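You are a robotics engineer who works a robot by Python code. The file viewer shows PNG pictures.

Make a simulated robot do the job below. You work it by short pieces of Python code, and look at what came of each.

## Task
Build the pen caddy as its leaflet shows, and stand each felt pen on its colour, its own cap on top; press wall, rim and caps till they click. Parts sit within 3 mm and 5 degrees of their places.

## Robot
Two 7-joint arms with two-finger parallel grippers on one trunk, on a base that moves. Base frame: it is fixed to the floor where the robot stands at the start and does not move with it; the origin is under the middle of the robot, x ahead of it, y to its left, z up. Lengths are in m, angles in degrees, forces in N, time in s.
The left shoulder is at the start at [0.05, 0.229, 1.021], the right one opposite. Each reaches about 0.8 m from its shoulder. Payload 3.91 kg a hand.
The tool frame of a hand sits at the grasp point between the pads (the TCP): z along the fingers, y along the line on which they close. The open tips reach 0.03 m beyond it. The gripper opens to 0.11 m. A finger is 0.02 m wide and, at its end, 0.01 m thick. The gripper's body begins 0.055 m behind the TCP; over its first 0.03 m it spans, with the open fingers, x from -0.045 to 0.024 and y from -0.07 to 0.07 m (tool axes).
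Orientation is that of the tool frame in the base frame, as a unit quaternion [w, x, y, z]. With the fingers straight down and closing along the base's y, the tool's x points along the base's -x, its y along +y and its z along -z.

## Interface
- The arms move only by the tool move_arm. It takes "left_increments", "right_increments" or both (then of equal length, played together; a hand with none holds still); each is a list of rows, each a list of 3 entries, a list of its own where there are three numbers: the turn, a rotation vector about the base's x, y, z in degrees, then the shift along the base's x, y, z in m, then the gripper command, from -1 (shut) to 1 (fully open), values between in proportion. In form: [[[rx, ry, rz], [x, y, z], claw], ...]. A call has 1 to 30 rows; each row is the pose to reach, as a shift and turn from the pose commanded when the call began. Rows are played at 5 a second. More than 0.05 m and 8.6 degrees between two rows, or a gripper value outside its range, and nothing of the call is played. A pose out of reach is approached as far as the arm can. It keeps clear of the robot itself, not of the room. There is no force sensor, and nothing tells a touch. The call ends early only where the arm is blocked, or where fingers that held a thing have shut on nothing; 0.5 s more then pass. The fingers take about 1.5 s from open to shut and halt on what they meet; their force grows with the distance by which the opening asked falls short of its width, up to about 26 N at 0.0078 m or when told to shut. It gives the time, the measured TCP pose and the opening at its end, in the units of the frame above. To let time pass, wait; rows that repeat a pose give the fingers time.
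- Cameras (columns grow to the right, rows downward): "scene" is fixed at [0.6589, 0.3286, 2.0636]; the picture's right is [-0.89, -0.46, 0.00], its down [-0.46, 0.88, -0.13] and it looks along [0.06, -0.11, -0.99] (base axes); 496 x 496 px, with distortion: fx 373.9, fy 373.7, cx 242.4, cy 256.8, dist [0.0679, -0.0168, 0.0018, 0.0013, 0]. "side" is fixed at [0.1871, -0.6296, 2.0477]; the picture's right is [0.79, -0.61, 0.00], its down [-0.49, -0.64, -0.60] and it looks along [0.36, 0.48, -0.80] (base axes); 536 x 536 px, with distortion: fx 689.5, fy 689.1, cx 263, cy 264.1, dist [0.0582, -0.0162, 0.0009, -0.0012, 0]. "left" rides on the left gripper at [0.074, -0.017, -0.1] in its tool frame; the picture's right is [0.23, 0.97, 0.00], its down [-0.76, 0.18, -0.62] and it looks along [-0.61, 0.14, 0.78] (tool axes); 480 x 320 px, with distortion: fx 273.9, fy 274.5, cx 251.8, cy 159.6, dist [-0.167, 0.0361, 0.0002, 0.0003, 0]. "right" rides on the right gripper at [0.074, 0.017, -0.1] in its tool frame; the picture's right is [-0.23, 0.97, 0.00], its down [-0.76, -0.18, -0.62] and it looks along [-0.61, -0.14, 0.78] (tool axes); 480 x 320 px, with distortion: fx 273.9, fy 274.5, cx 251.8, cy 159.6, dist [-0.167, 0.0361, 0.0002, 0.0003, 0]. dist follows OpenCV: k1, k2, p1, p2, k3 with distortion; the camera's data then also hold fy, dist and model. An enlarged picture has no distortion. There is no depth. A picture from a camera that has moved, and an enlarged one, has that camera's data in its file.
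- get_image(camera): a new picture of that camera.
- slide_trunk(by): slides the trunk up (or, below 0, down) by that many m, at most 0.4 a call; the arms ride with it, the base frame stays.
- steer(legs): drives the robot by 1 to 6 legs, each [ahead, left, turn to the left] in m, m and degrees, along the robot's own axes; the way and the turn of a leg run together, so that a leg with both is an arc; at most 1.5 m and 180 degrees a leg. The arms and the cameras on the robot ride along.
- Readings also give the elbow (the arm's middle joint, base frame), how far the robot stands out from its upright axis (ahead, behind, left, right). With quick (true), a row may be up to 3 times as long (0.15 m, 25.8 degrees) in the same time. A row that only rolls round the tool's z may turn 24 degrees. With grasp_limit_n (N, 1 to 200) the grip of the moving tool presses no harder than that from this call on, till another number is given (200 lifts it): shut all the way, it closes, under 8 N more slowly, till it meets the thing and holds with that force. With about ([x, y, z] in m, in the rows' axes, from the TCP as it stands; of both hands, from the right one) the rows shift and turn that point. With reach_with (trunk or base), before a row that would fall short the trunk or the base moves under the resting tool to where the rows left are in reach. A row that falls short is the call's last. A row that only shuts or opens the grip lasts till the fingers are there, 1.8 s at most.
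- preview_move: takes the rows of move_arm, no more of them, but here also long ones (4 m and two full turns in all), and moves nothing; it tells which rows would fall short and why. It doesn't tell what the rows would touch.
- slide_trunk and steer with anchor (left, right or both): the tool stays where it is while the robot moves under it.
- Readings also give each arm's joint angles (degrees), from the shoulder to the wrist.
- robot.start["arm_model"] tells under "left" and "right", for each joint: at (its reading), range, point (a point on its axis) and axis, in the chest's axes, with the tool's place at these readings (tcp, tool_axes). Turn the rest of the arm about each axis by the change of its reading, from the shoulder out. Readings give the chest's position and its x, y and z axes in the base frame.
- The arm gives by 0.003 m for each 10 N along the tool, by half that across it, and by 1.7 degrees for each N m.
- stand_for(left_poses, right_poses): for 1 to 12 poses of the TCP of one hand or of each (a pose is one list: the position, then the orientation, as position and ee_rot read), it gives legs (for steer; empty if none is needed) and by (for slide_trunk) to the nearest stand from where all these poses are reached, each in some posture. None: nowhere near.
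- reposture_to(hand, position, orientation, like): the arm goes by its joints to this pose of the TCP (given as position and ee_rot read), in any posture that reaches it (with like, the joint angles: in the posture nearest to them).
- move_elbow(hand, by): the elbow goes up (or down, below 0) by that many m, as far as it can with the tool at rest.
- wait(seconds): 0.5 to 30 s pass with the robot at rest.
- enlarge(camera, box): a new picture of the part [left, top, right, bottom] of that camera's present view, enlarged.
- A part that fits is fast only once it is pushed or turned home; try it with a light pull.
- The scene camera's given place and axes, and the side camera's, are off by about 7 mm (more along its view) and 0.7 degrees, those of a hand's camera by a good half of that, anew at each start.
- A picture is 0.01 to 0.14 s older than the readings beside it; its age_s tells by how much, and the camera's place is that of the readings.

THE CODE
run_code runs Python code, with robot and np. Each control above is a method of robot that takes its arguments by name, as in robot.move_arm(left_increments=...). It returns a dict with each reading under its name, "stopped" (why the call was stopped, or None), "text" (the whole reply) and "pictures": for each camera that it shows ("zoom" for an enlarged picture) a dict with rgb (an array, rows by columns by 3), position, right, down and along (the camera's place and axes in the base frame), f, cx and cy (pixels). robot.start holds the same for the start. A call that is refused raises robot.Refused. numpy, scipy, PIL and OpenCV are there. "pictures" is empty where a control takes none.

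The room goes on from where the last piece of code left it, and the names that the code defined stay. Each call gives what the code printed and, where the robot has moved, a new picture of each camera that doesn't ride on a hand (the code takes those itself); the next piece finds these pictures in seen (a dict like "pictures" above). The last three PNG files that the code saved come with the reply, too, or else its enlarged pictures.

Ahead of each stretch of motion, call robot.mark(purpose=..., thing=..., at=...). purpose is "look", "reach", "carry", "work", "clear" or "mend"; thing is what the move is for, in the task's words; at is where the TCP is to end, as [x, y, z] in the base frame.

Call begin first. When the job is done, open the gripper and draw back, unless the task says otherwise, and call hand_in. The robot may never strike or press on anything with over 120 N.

Request:
begin()

```text
The code runs in /workdir/runs/start0.
time: 0.0
left_position: [0.4164, 0.0184, 1.0838]
left_ee_rot: [-0.001, -0.001, 1.0, 0.0]
left_gripper_width: 0.1097
left_joint angles: [116.1, 13.1, -77.8, 80.2, -66.5, 110.9, -105.7]
left_elbow: [0.3231, 0.2793, 1.1573]
right_position: [0.3859, -0.2878, 1.019]
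right_ee_rot: [0.0, 0.0, 1.0, 0.0]
right_gripper_width: 0.11
right_joint angles: [-19.2, 131.2, 35.2, 108.4, -50.5, 86.4, -143.2]
right_elbow: [0.1343, -0.4545, 1.2189]
trunk travel left (down, up): [-0.241, 0.262]
robot x, y, heading: [-0.0027, -0.0031, -0.1]
stands out: [0.461, 0.295, 0.345, 0.53]
chest position: [0.0008, 0.0002, 1.0214]
chest axes: [[1.0, 0.0, 0.0], [0.0, 1.0, 0.0], [0.0, 0.0, 1.0]]
at 0 s; pictures: scene, side
```

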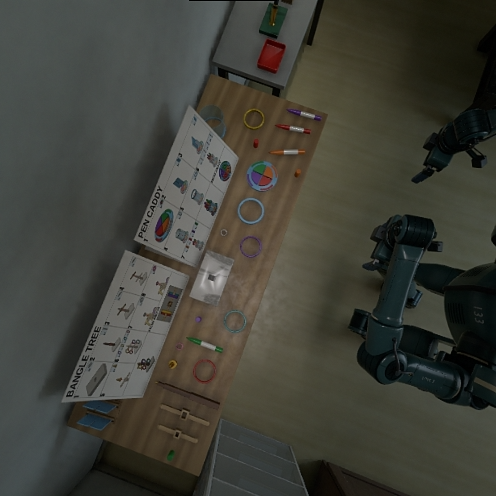

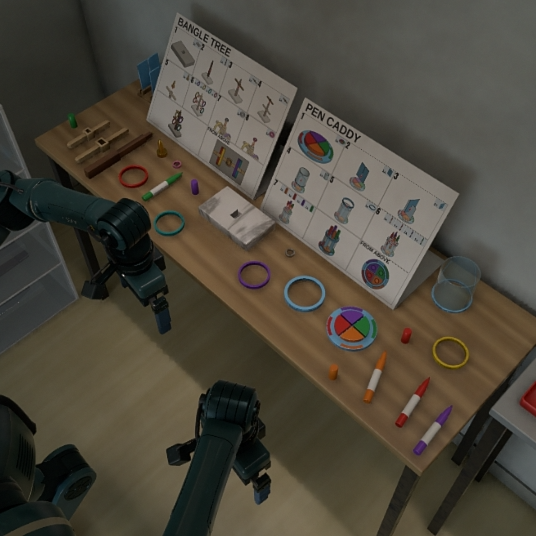

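```python
from PIL import Image
import cv2
def save(p,name,scale=1,gain=1.0):
    im=np.clip(p['rgb'].astype(float)*gain,0,255).astype(np.uint8)
    I=Image.fromarray(im)
    if scale!=1: I=I.resize((int(I.width*scale),int(I.height*scale)),Image.LANCZOS)
    I.save(name)
r=robot.enlarge(camera='side',box=[255,90,470,305])
print(r['text']); print({k:v for k,v in r['pictures']['zoom'].items() if k!='rgb'}, r['pictures']['zoom']['rgb'].shape)
save(r['pictures']['zoom'],'a.png',2,1.5)
print(robot.start.keys())
print(robot.start['arm_model'])
```

```text
2.50 times; it has an f, cx and cy of its own
{'position': array([ 0.1871, -0.6296,  2.0477]), 'right': array([ 0.7944, -0.6074,  0.    ]), 'down': array([-0.486 , -0.6357, -0.5998]), 'along': array([ 0.3643,  0.4765, -0.8002]), 'f': 1722.4, 'cx': 20.5, 'cy': 433.7, 'age_s': 0.092} (536, 536, 3)
dict_keys(['stopped', 'text', 'time', 'left_position', 'left_ee_rot', 'left_gripper_width', 'left_joint angles', 'left_elbow', 'right_position', 'right_ee_rot', 'right_gripper_width', 'right_joint angles', 'right_elbow', 'trunk travel left (down, up)', 'robot x, y, heading', 'stands out', 'chest position', 'chest axes', 'pictures', 'arm_model'])
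{'left': {'at': [116.06, 13.09, -77.76, 80.17, -66.53, 110.86, -105.66], 'range': [[-66.0, 170.0], [-23.0, 147.0], [-147.0, 147.0], [2.0, 144.0], [-164.0, 164.0], [-115.0, 115.0], [-172.0, 172.0]], 'point': [[0.05, 0.1646, 0.0], [0.05, 0.229, 0.0], [0.1314, 0.2501, 0.0398], [0.3234, 0.2802, 0.1384], [0.3646, 0.2016, 0.1801], [0.4163, 0.0181, 0.2528], [0.4163, 0.0181, 0.1978]], 'axis': [[0.0, -1.0, 0.0], [-0.4393, 0.0, 0.8983], [-0.875, -0.2265, -0.4279], [0.4725, -0.2065, -0.8568], [-0.2536, 0.8992, -0.3566], [0.9624, 0.2715, 0.0004], [-0.0005, 0.0005, 1.0]], 'slides': [False, False, False, False, False, False, False], 'tcp': [0.4164, 0.018, 0.0628], 'tool_axes': [[-1.0, -0.0016, -0.0005], [-0.0016, 1.0, -0.0005], [0.0005, -0.0005, -1.0]]}, 'right': {'at': [-19.19, 131.22, 35.16, 108.38, -50.51, 86.37, -143.23], 'range': [[-66.0, 170.0], [-23.0, 147.0], [-147.0, 147.0], [2.0, 144.0], [-164.0, 164.0], [-115.0, 115.0], [-172.0, 172.0]], 'point': [[0.05, -0.1646, 0.0], [0.05, -0.229, 0.0], [0.0701, -0.299, 0.0579], [0.1354, -0.4546, 0.1957], [0.2221, -0.4092, 0.2024], [0.3852, -0.2873, 0.1895], [0.3852, -0.2873, 0.1345]], 'axis': [[0.0, -1.0, 0.0], [-0.9444, 0.0, 0.3287], [0.2166, -0.7522, 0.6223], [-0.3417, 0.5387, 0.7701], [0.7996, 0.5972, -0.063], [-0.5984, 0.8012, -0.0002], [0.0003, 0.0, -1.0]], 'slides': [False, False, False, False, False, False, False], 'tcp': [0.3852, -0.2873, -0.0005], 'tool_axes': [[-1.0, 0.0002, -0.0003], [0.0002, 1.0, 0.0], [0.0003, 0.0, -1.0]]}}
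at 0 s; pictures: a.png
```

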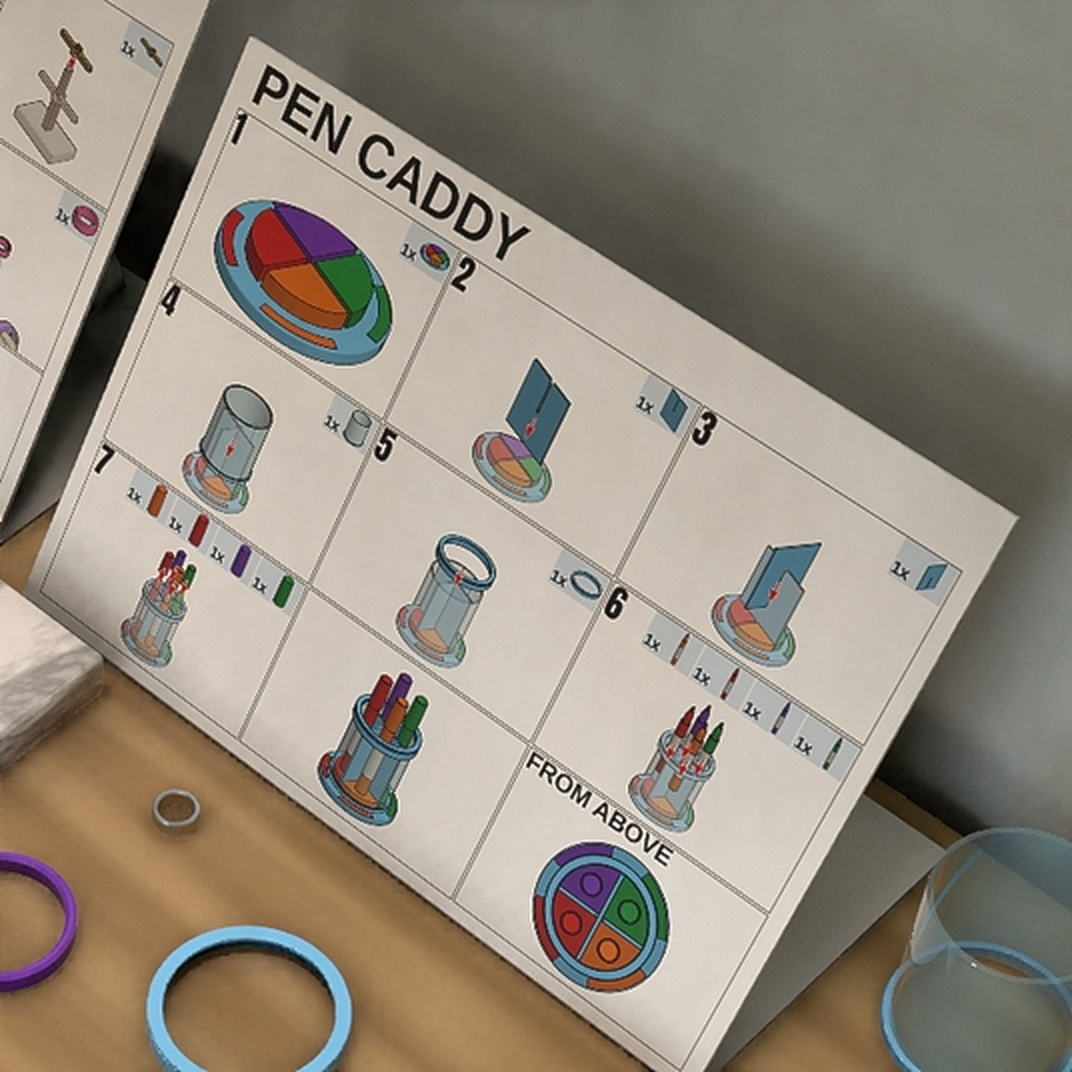

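```python
def zoom(cam,box,name=None,scale=2,gain=1.5):
    p=robot.enlarge(camera=cam,box=box)['pictures']['zoom']
    if name: save(p,name,scale,gain)
    return p
zoom('side',[290,115,380,205],'a.png')
zoom('side',[350,150,440,240],'b.png')
zoom('side',[270,155,365,250],'c.png');
```

```text
at 0 s; pictures: a.png, b.png, c.png
```

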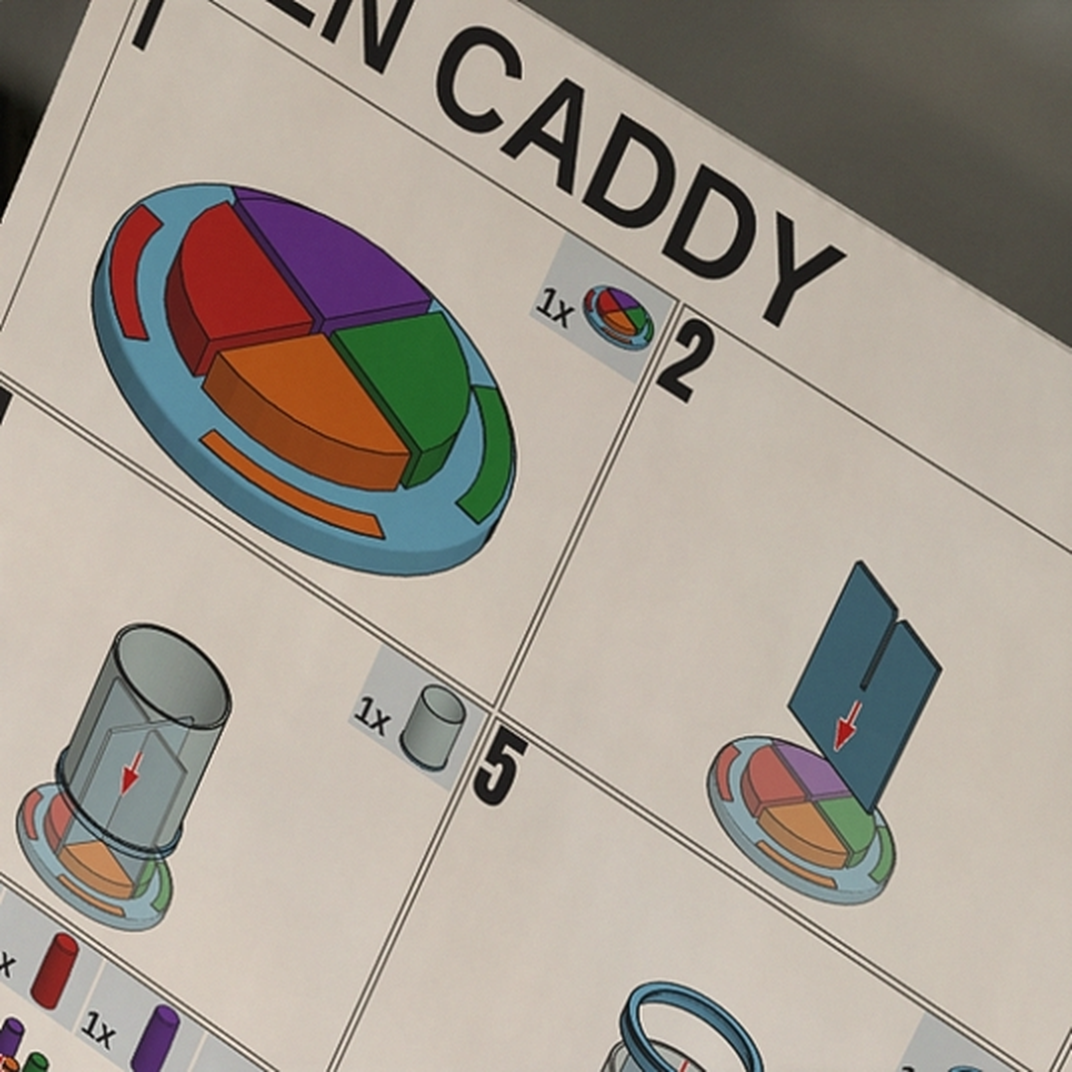

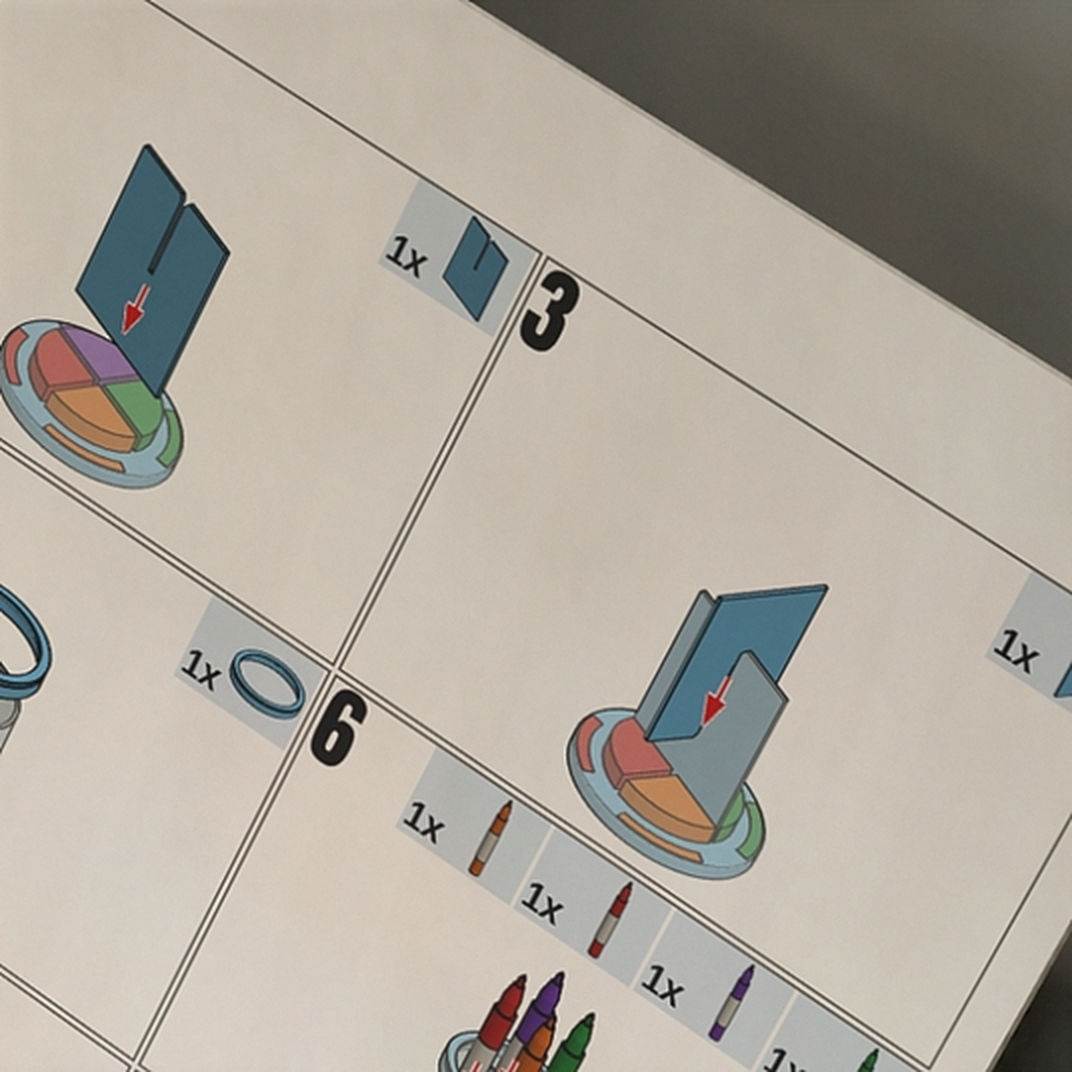

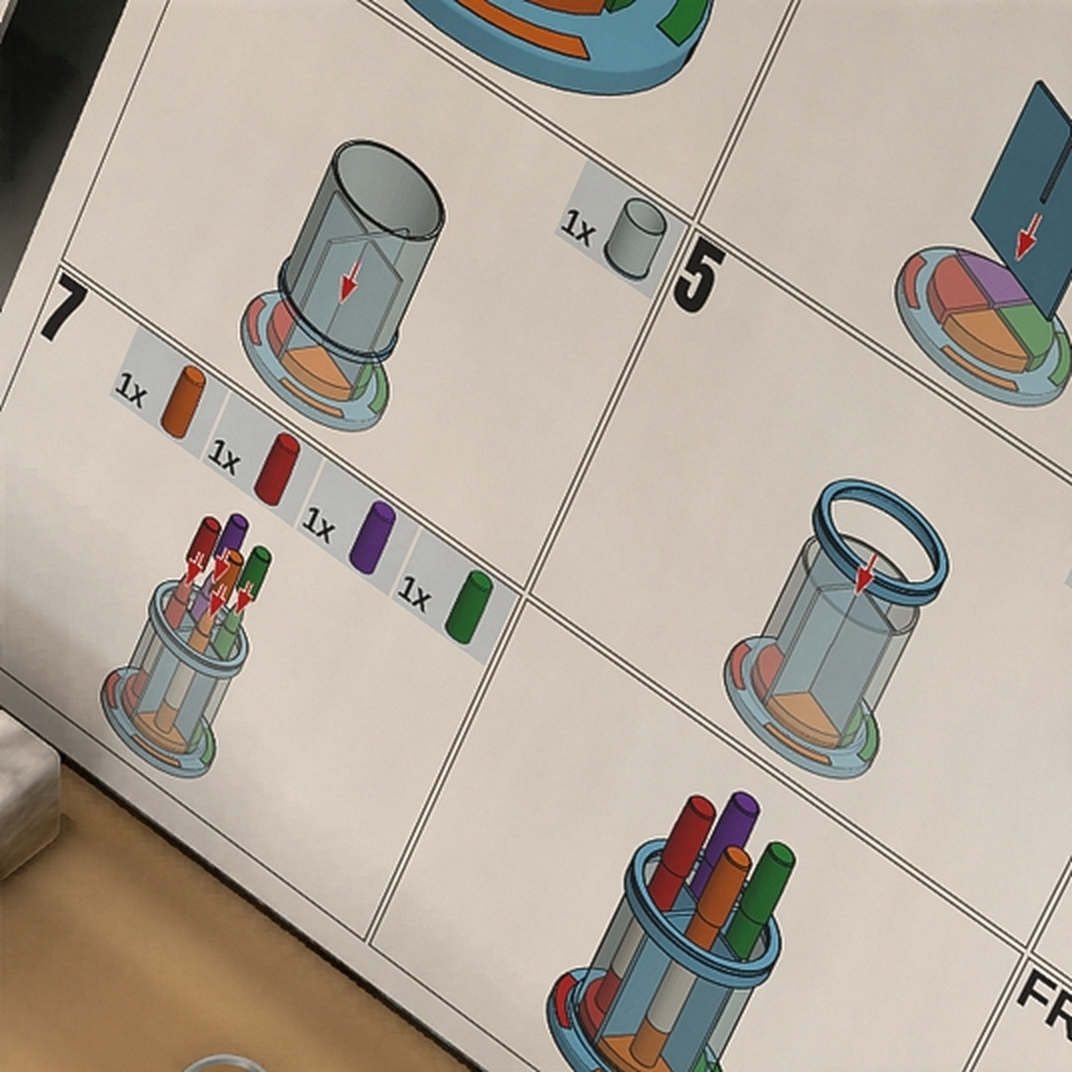

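```python
zoom('side',[310,205,410,305],'a.png')
zoom('side',[275,262,385,372],'b.png')
zoom('side',[110,30,200,120],'c.png');
```

```text
at 0 s; pictures: a.png, b.png, c.png
```

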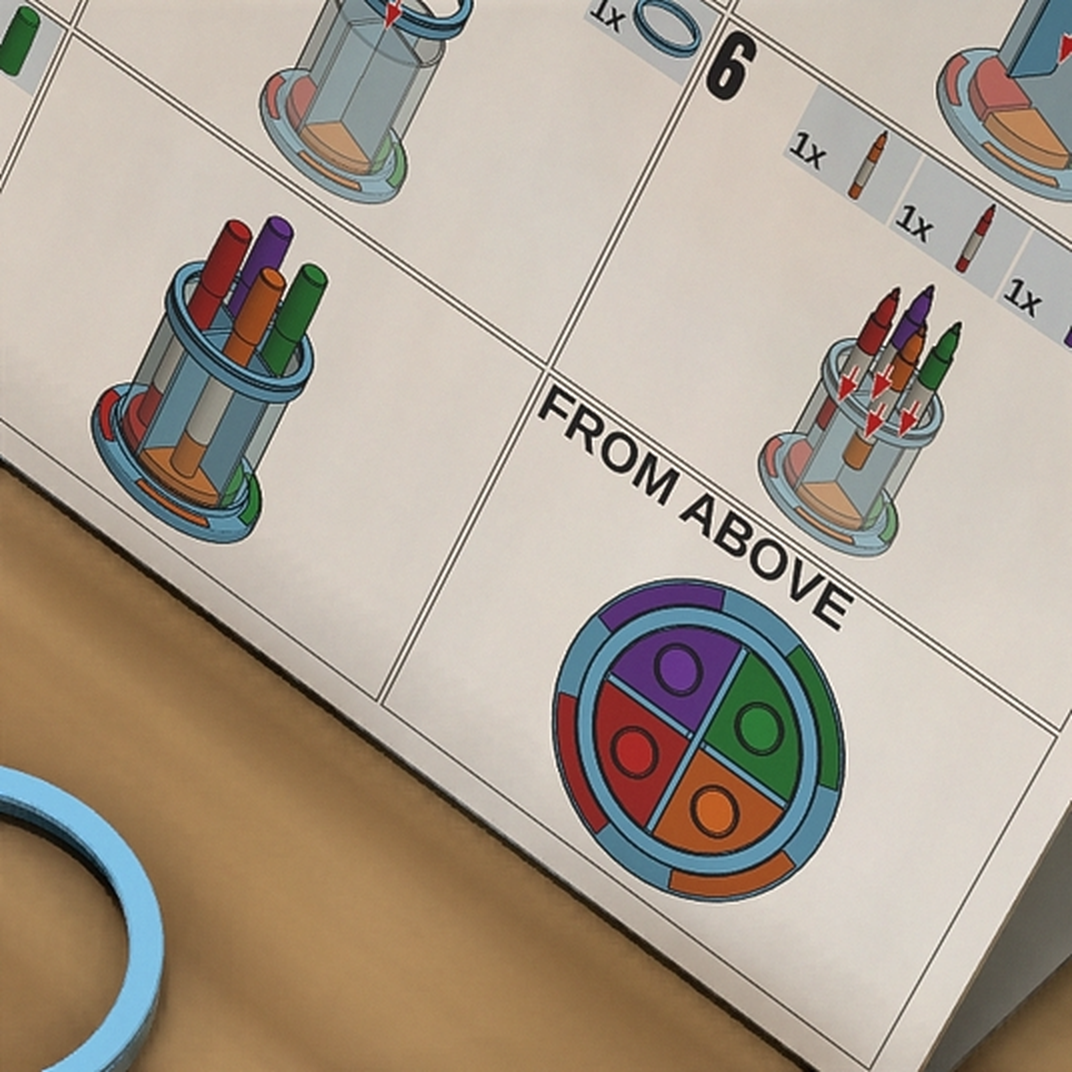

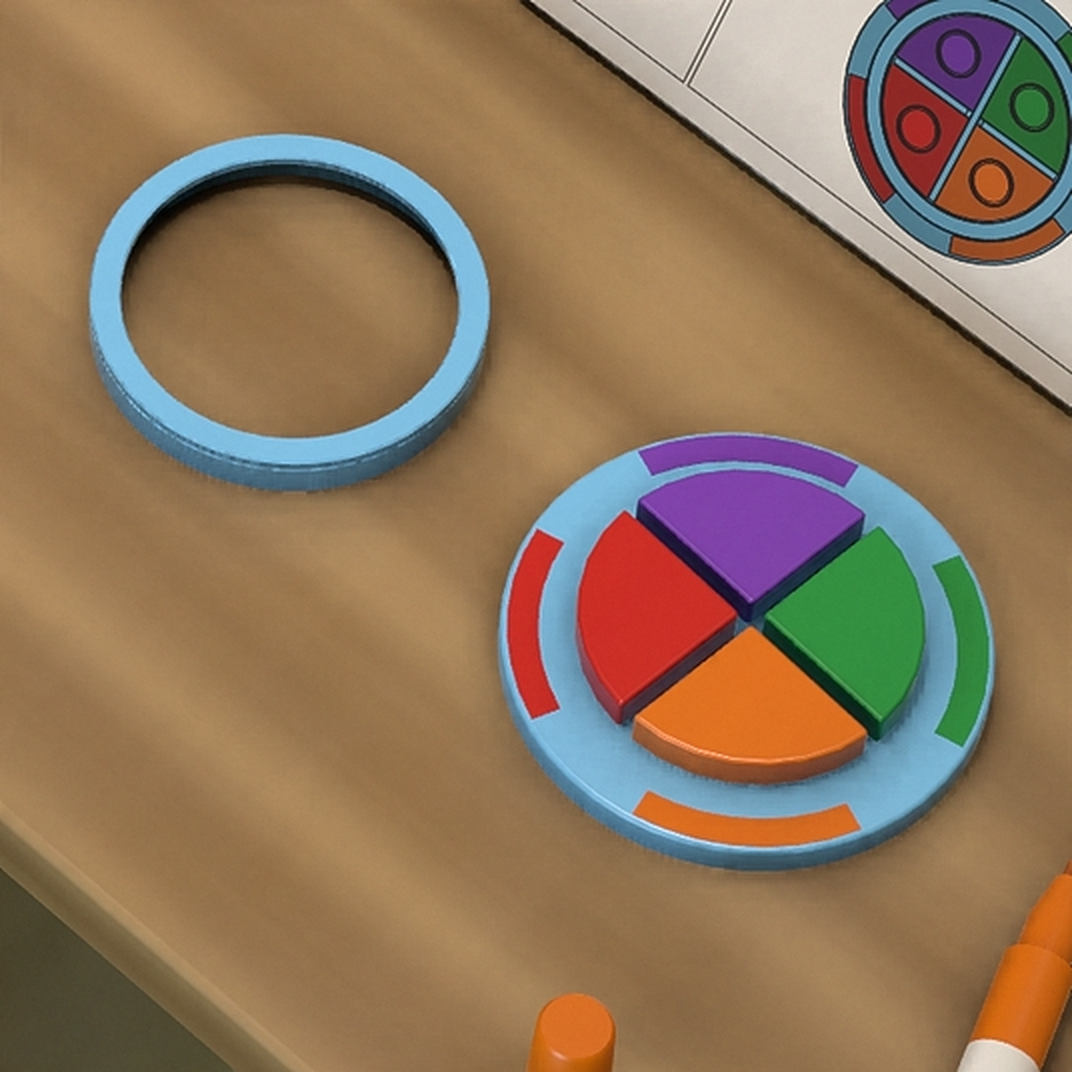

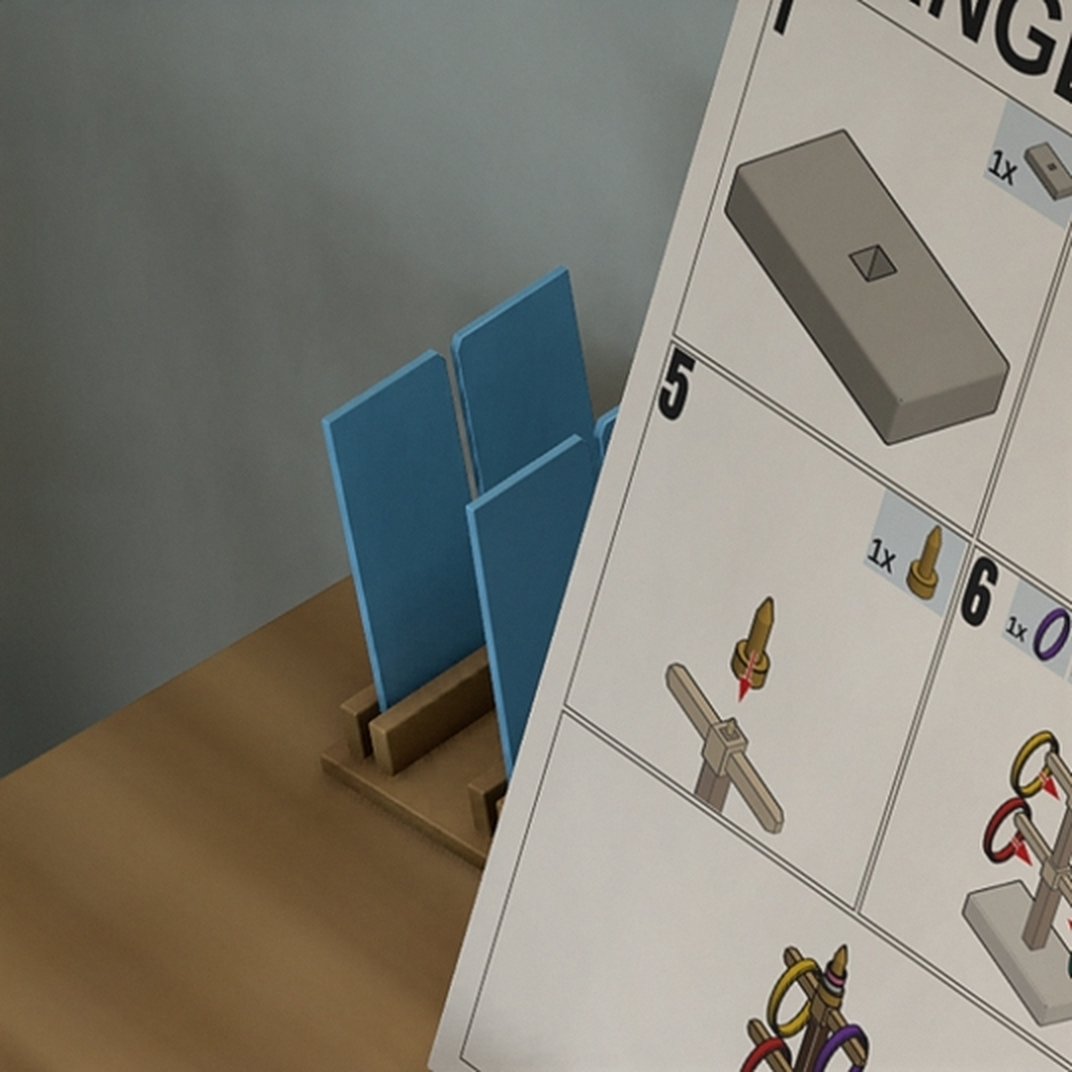

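```python
zoom('scene',[55,370,145,460],'a.png',gain=2)
zoom('scene',[185,70,335,220],'b.png',gain=2)
zoom('scene',[110,300,280,470],'c.png',gain=2);
```

```text
at 0 s; pictures: a.png, b.png, c.png
```

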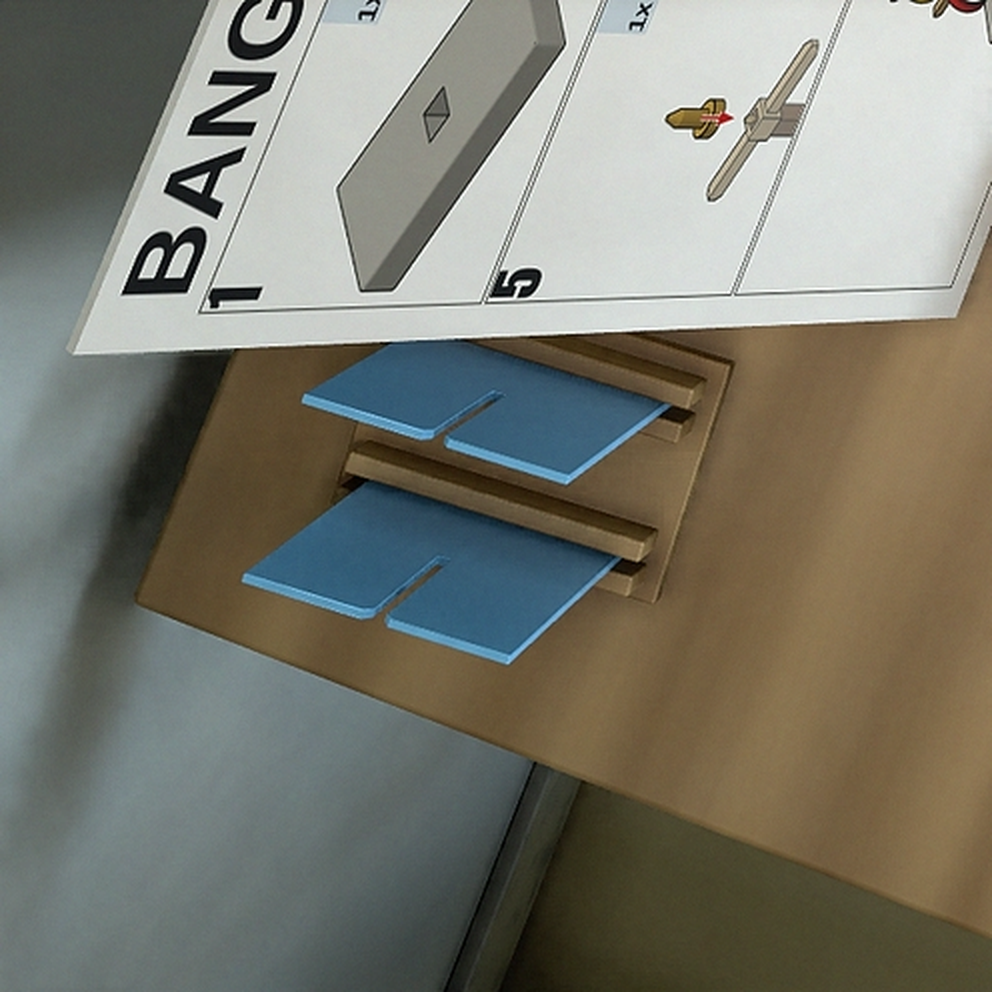

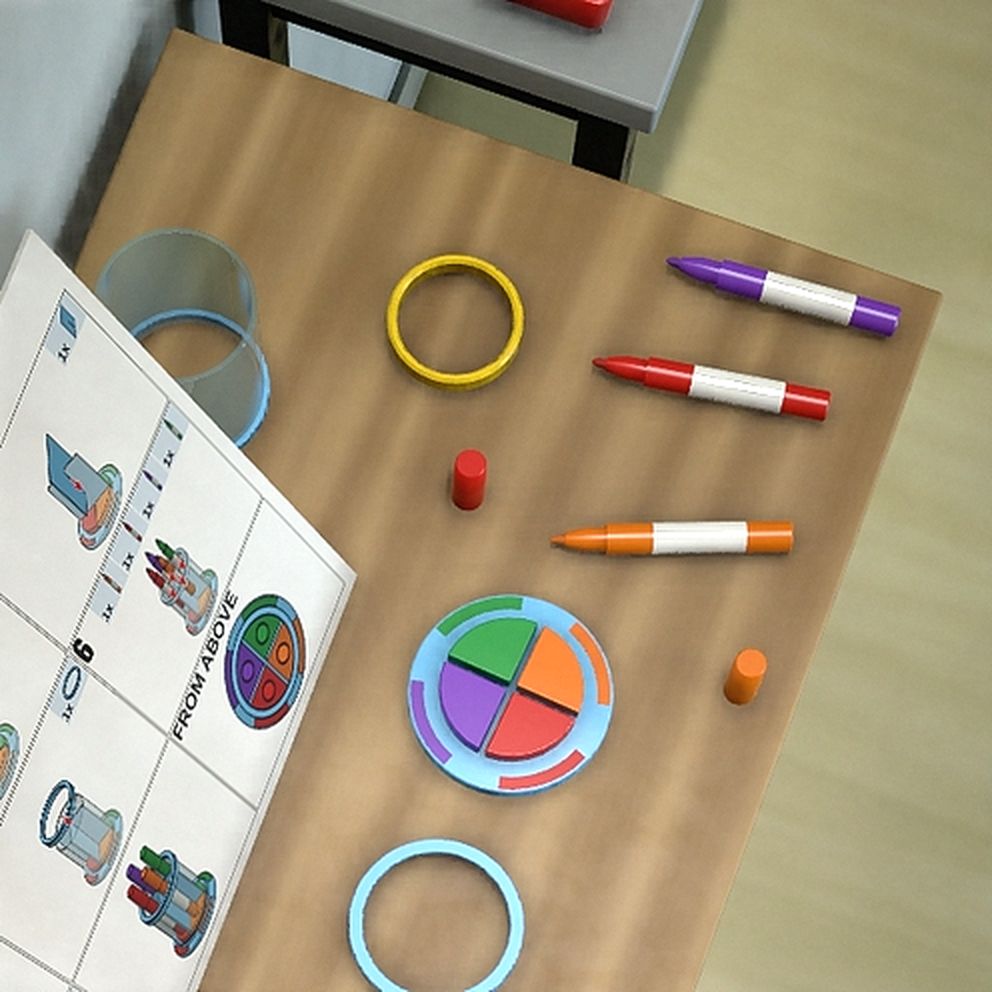

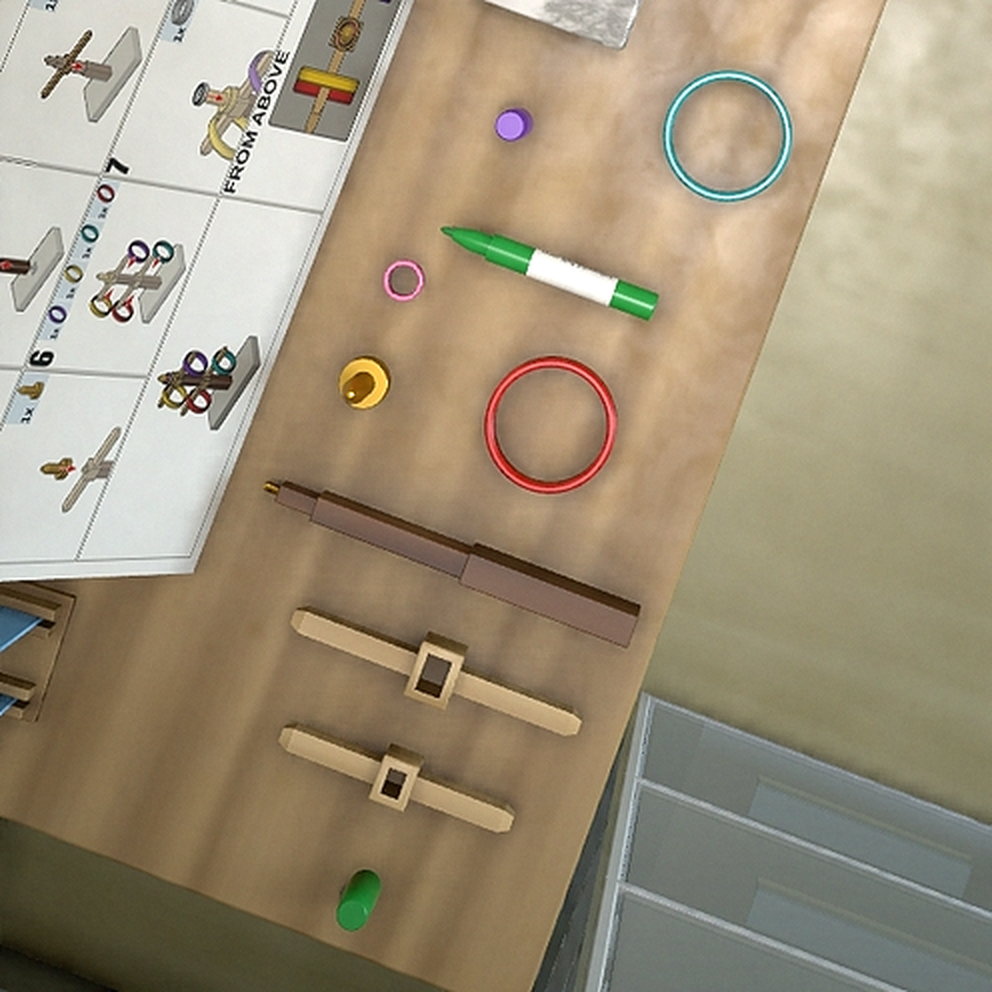

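```python
zoom('side',[390,240,500,350],'a.png',gain=1.6)
zoom('side',[320,320,470,470],'b.png',gain=1.6)
zoom('side',[50,80,220,250],'c.png',gain=1.8);
```

```text
at 0 s; pictures: a.png, b.png, c.png
```

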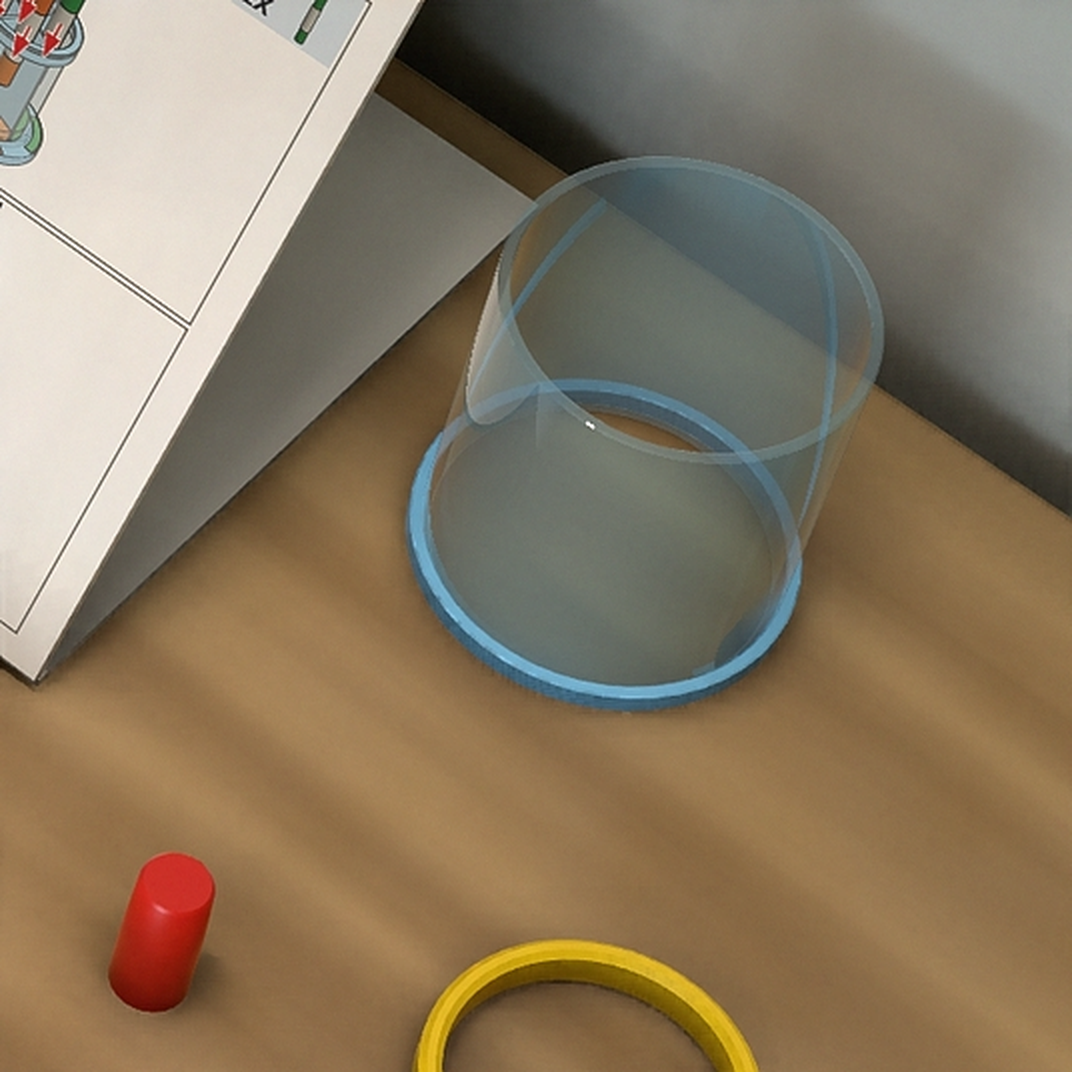

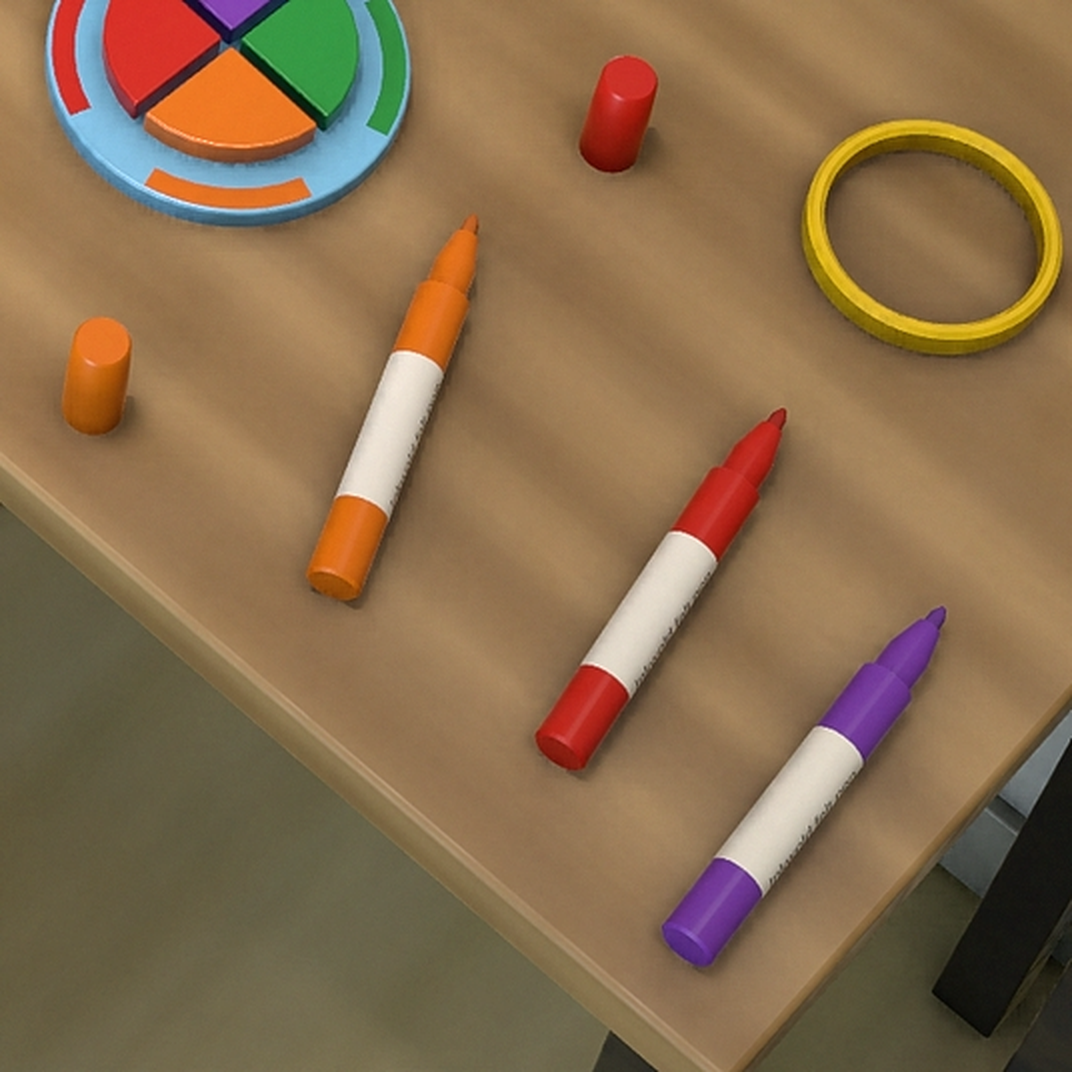

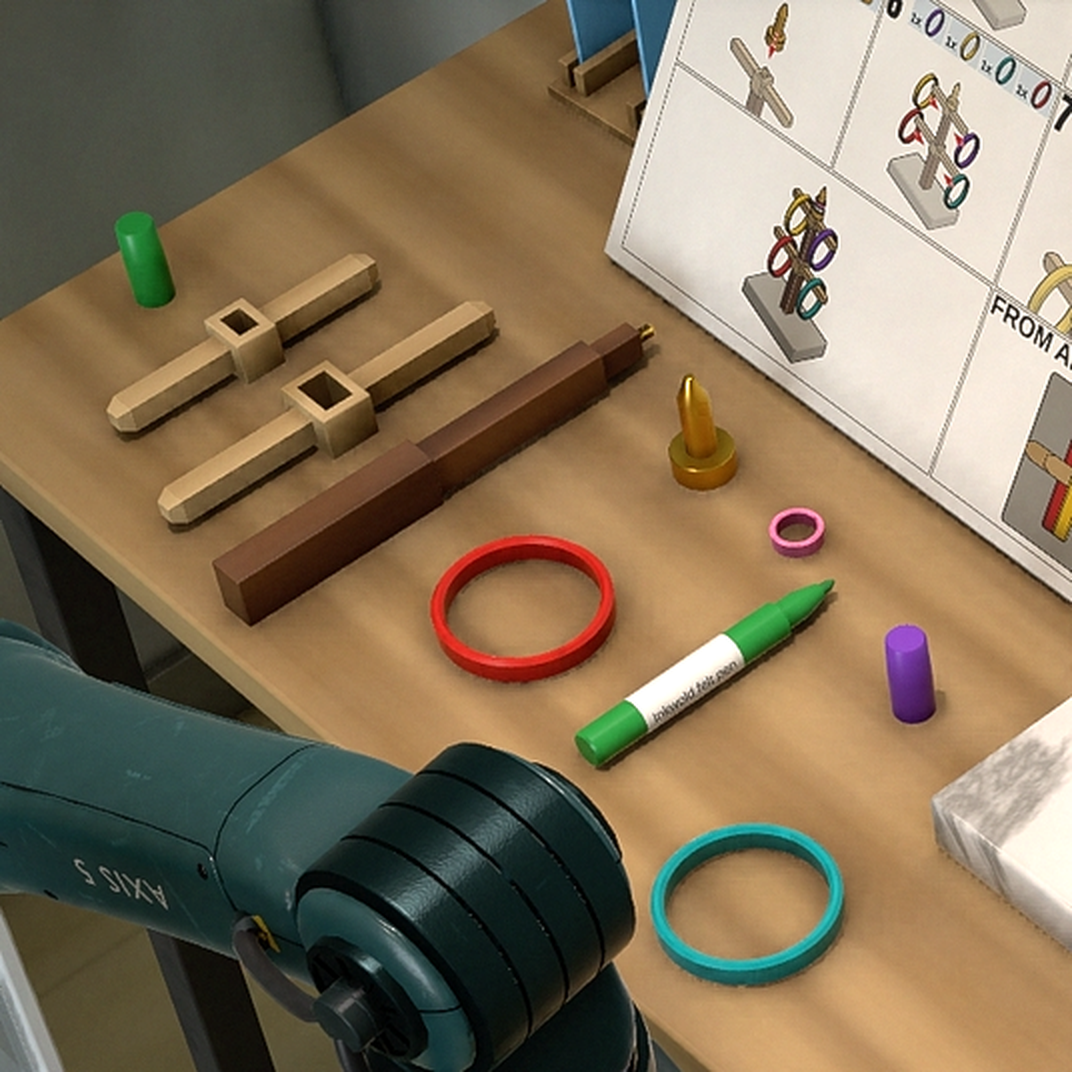

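```python
L0=robot.get_image(camera='left'); R0=robot.get_image(camera='right')
print(L0['text']); 
pl=L0['pictures']['left']; pr=R0['pictures']['right']
print({k:v for k,v in pl.items() if k!='rgb'})
print({k:v for k,v in robot.start['pictures']['scene'].items() if k!='rgb'})
print({k:v for k,v in robot.start['pictures']['side'].items() if k!='rgb'})
save(pl,'a.png',2,1.3); save(pr,'b.png',2,1.3); save(robot.start['pictures']['scene'],'c.png',2,2)
```

```text
taken
{'position': array([0.3427, 0.0012, 1.1846]), 'right': array([-2.283e-01,  9.736e-01, -8.000e-04]), 'down': array([0.7605, 0.1788, 0.6243]), 'along': array([ 0.608 ,  0.1419, -0.7812]), 'f': 273.9, 'cx': 251.8, 'cy': 159.6, 'fy': 274.5, 'dist': array([-0.167 ,  0.0361,  0.0002,  0.0003,  0.    ]), 'model': 'radial', 'age_s': 0.029}
{'position': array([0.6589, 0.3286, 2.0636]), 'right': array([-0.8875, -0.4609,  0.    ]), 'down': array([-0.4571,  0.8802, -0.1276]), 'along': array([ 0.0588, -0.1132, -0.9918]), 'f': 373.9, 'cx': 242.4, 'cy': 256.8, 'fy': 373.7, 'dist': array([ 0.0679, -0.0168,  0.0018,  0.0013,  0.    ]), 'model': 'radial', 'age_s': 0.081}
{'position': array([ 0.1871, -0.6296,  2.0477]), 'right': array([ 0.7944, -0.6074,  0.    ]), 'down': array([-0.486 , -0.6357, -0.5998]), 'along': array([ 0.3643,  0.4765, -0.8002]), 'f': 689.5, 'cx': 263.0, 'cy': 264.1, 'fy': 689.1, 'dist': array([ 0.0582, -0.0162,  0.0009, -0.0012,  0.    ]), 'model': 'radial', 'age_s': 0.092}
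at 0 s; pictures: a.png, b.png, c.png
```

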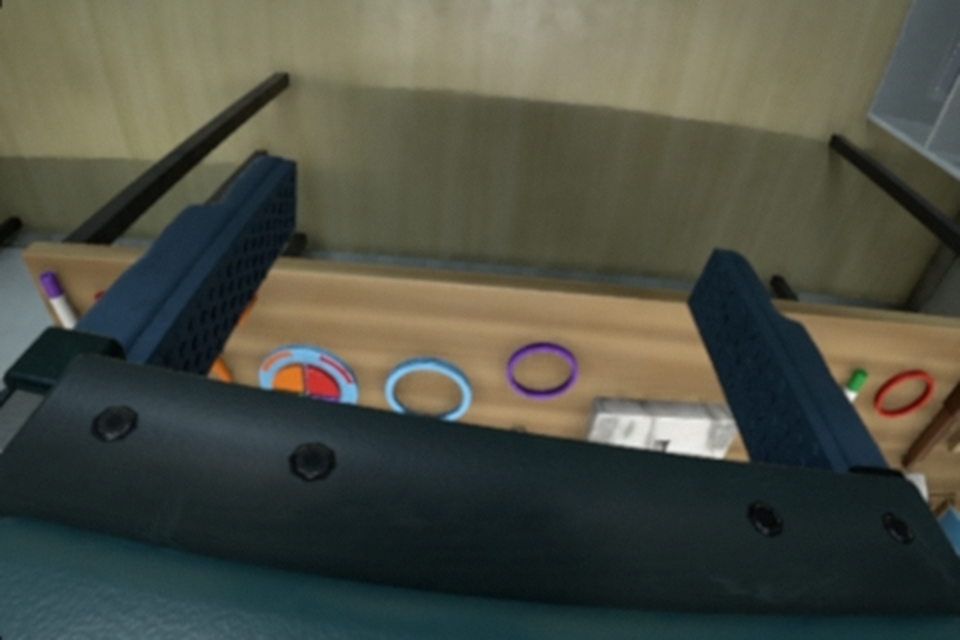

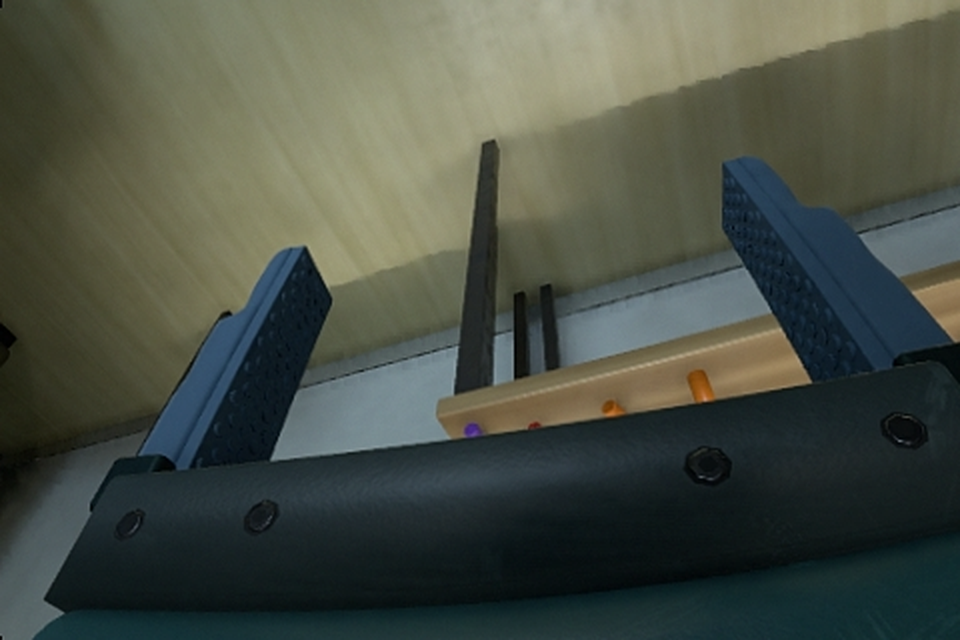

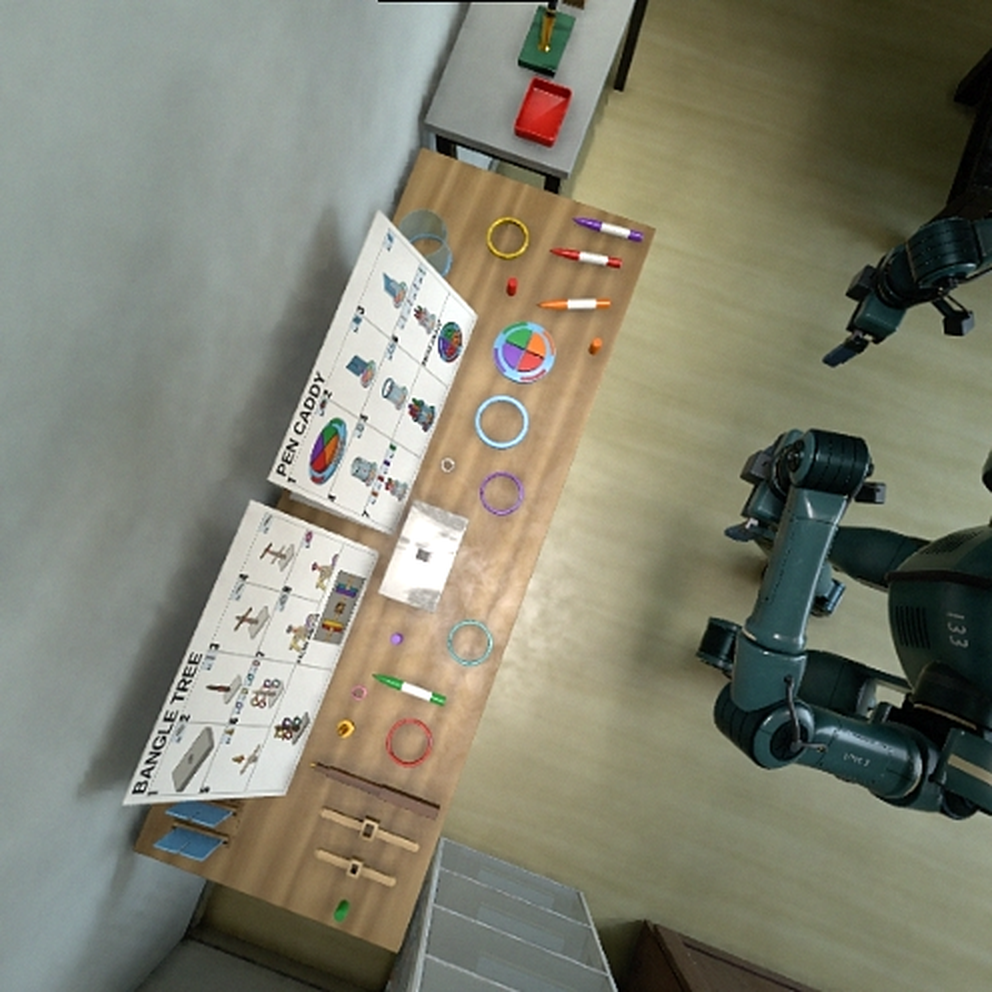

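```python
from scipy.spatial.transform import Rotation as Rot
from scipy.optimize import least_squares
np.set_printoptions(precision=4,suppress=True,linewidth=160)
def Rcam(p):
    R=np.array([p['right'],p['down'],p['along']]).T
    u,s,vt=np.linalg.svd(R); return u@vt
def norm_xy(p,u,v):
    f=p['f']; fy=p.get('fy',f)
    if p.get('dist') is not None:
        K=np.array([[f,0,p['cx']],[0,fy,p['cy']],[0,0,1.]])
        q=cv2.undistortPointsIter(np.array([[[u,v]]],float),K,np.array(p['dist'],float),None,None,(3,100,1e-10))[0,0]
        return q
    return np.array([(u-p['cx'])/f,(v-p['cy'])/fy])
def ray(p,u,v):
    q=norm_xy(p,u,v); d=Rcam(p)@np.array([q[0],q[1],1]); return np.array(p['position'],float),d/np.linalg.norm(d)
def proj(p,P):
    P=np.atleast_2d(np.array(P,float)); c=(P-p['position'])@Rcam(p)
    f=p['f']; fy=p.get('fy',f)
    K=np.array([[f,0,p['cx']],[0,fy,p['cy']],[0,0,1.]])
    d=np.array(p['dist'],float) if p.get('dist') is not None else np.zeros(5)
    return cv2.projectPoints(c,np.zeros(3),np.zeros(3),K,d)[0][:,0]
def tri(rays):
    A=np.zeros((3,3)); b=np.zeros(3)
    for o,d in rays:
        M=np.eye(3)-np.outer(d,d); A+=M; b+=M@o
    P=np.linalg.solve(A,b)
    return P,[np.linalg.norm(np.cross(P-o,d)) for o,d in rays]
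def onz(p,u,v,z):
    o,d=ray(p,u,v); return o+d*(z-o[2])/d[2]
def h(u,v,s=2): return ((u+0.5)/s-0.5,(v+0.5)/s-0.5)
Z={}
Z['sc_rack']=zoom('scene',[55,370,145,460]); Z['sc_R']=zoom('scene',[185,70,335,220]); Z['sc_L']=zoom('scene',[110,300,280,470])
Z['si_wall']=zoom('side',[390,240,500,350]); Z['si_pens']=zoom('side',[320,320,470,470]); Z['si_L']=zoom('side',[50,80,220,250]); Z['si_base']=zoom('side',[275,262,385,372]); Z['si_rack']=zoom('side',[110,30,200,120])
Z['sc']=robot.start['pictures']['scene']; Z['si']=robot.start['pictures']['side']; Z['si_leaf']=zoom('side',[255,90,470,305])
C={
'redcap_top':[('sc_R',470,465),('si_wall',176,883)],
'orcap_top':[('sc_R',750,664),('si_pens',103,341)],
'purcap_top':[('sc_L',510,125),('si_L',906,638)],
'grcap_top':[('sc_L',352,915),('si_L',134,221)],
'or_tip':[('sc_R',551,541),('si_pens',475,215)],
'red_tip':[('sc_R',593,362),('si_pens',784,409)],
'pur_tip':[('sc_R',667,260),('si_pens',944,607)],
'gr_tip':[('sc_L',441,230),('si_L',835,582)],
'base_c':[('sc_R',512,686),('si_base',750,614)],
'divA_fronttop':[('sc_rack',508,661),('si_rack',327,422)],
'divA_backtop':[('sc_rack',243,579),('si_rack',565,269)],
'divB_fronttop':[('sc_rack',568,481),('si_rack',471,508)],
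'rack_c':[('sc_rack',658,602),('si_rack',322,755)],
'leafB_botleft':[('sc_rack',957,316),('si_rack',428,1066)],
'leafB_topleft':[('sc_rack',75,353),('si',178*2,13*2)],
'leafP_botright':[('sc_R',356,574),('si_wall',36,682)],
'leafP_topright':[('sc_R',28,230),('si_leaf',1019,517)],
'leafP_topleft':[('sc',268,483),('si_leaf',250,37)],
'tab_fr':[('sc_R',942,294),('si_pens',727,1075)],
'gold_tip':[('sc_L',264,486),('si_L',654,328)],
}
for k,v in C.items():
    P,e=tri([ray(Z[n],*h(u,w)) for n,u,w in v]); print(k,P,np.round(e[0]*2000,1))
```

```text
redcap_top [ 0.887  -0.2078  0.7971] 10.6
orcap_top [ 0.706  -0.1785  0.7964] 13.6
purcap_top [0.7766 0.4376 0.7841] 13.8
grcap_top [0.6519 0.8565 0.7773] 17.8
or_tip [ 0.8342 -0.2031  0.7657] 12.6
red_tip [ 0.8597 -0.3047  0.7681] 11.8
pur_tip [ 0.8498 -0.3759  0.7699] 11.6
gr_tip [0.7875 0.5127 0.748 ] 15.3
base_c [ 0.8142 -0.1167  0.7741] 11.5
divA_fronttop [0.8767 0.8601 0.8333] 13.9
divA_backtop [0.9534 0.8764 0.832 ] 12.5
divB_fronttop [0.8856 0.81   0.8351] 13.7
rack_c [0.8618 0.865  0.7395] 15.1
leafB_botleft [0.8221 0.7505 0.7421] 14.7
leafB_topleft [0.9767 0.7747 1.001 ] 11.9
leafP_botright [ 0.9199 -0.1382  0.7611] 10.1
leafP_topright [ 1.0698 -0.118   1.0235] 5.2
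leafP_topleft [1.02   0.3091 1.0109] 8.7
tab_fr [ 0.7073 -0.4325  0.7634] 14.1
gold_tip [0.8088 0.6871 0.7499] 15.4
at 0 s; pictures: 023_zoom.png, 024_zoom.png, 025_zoom.png
```

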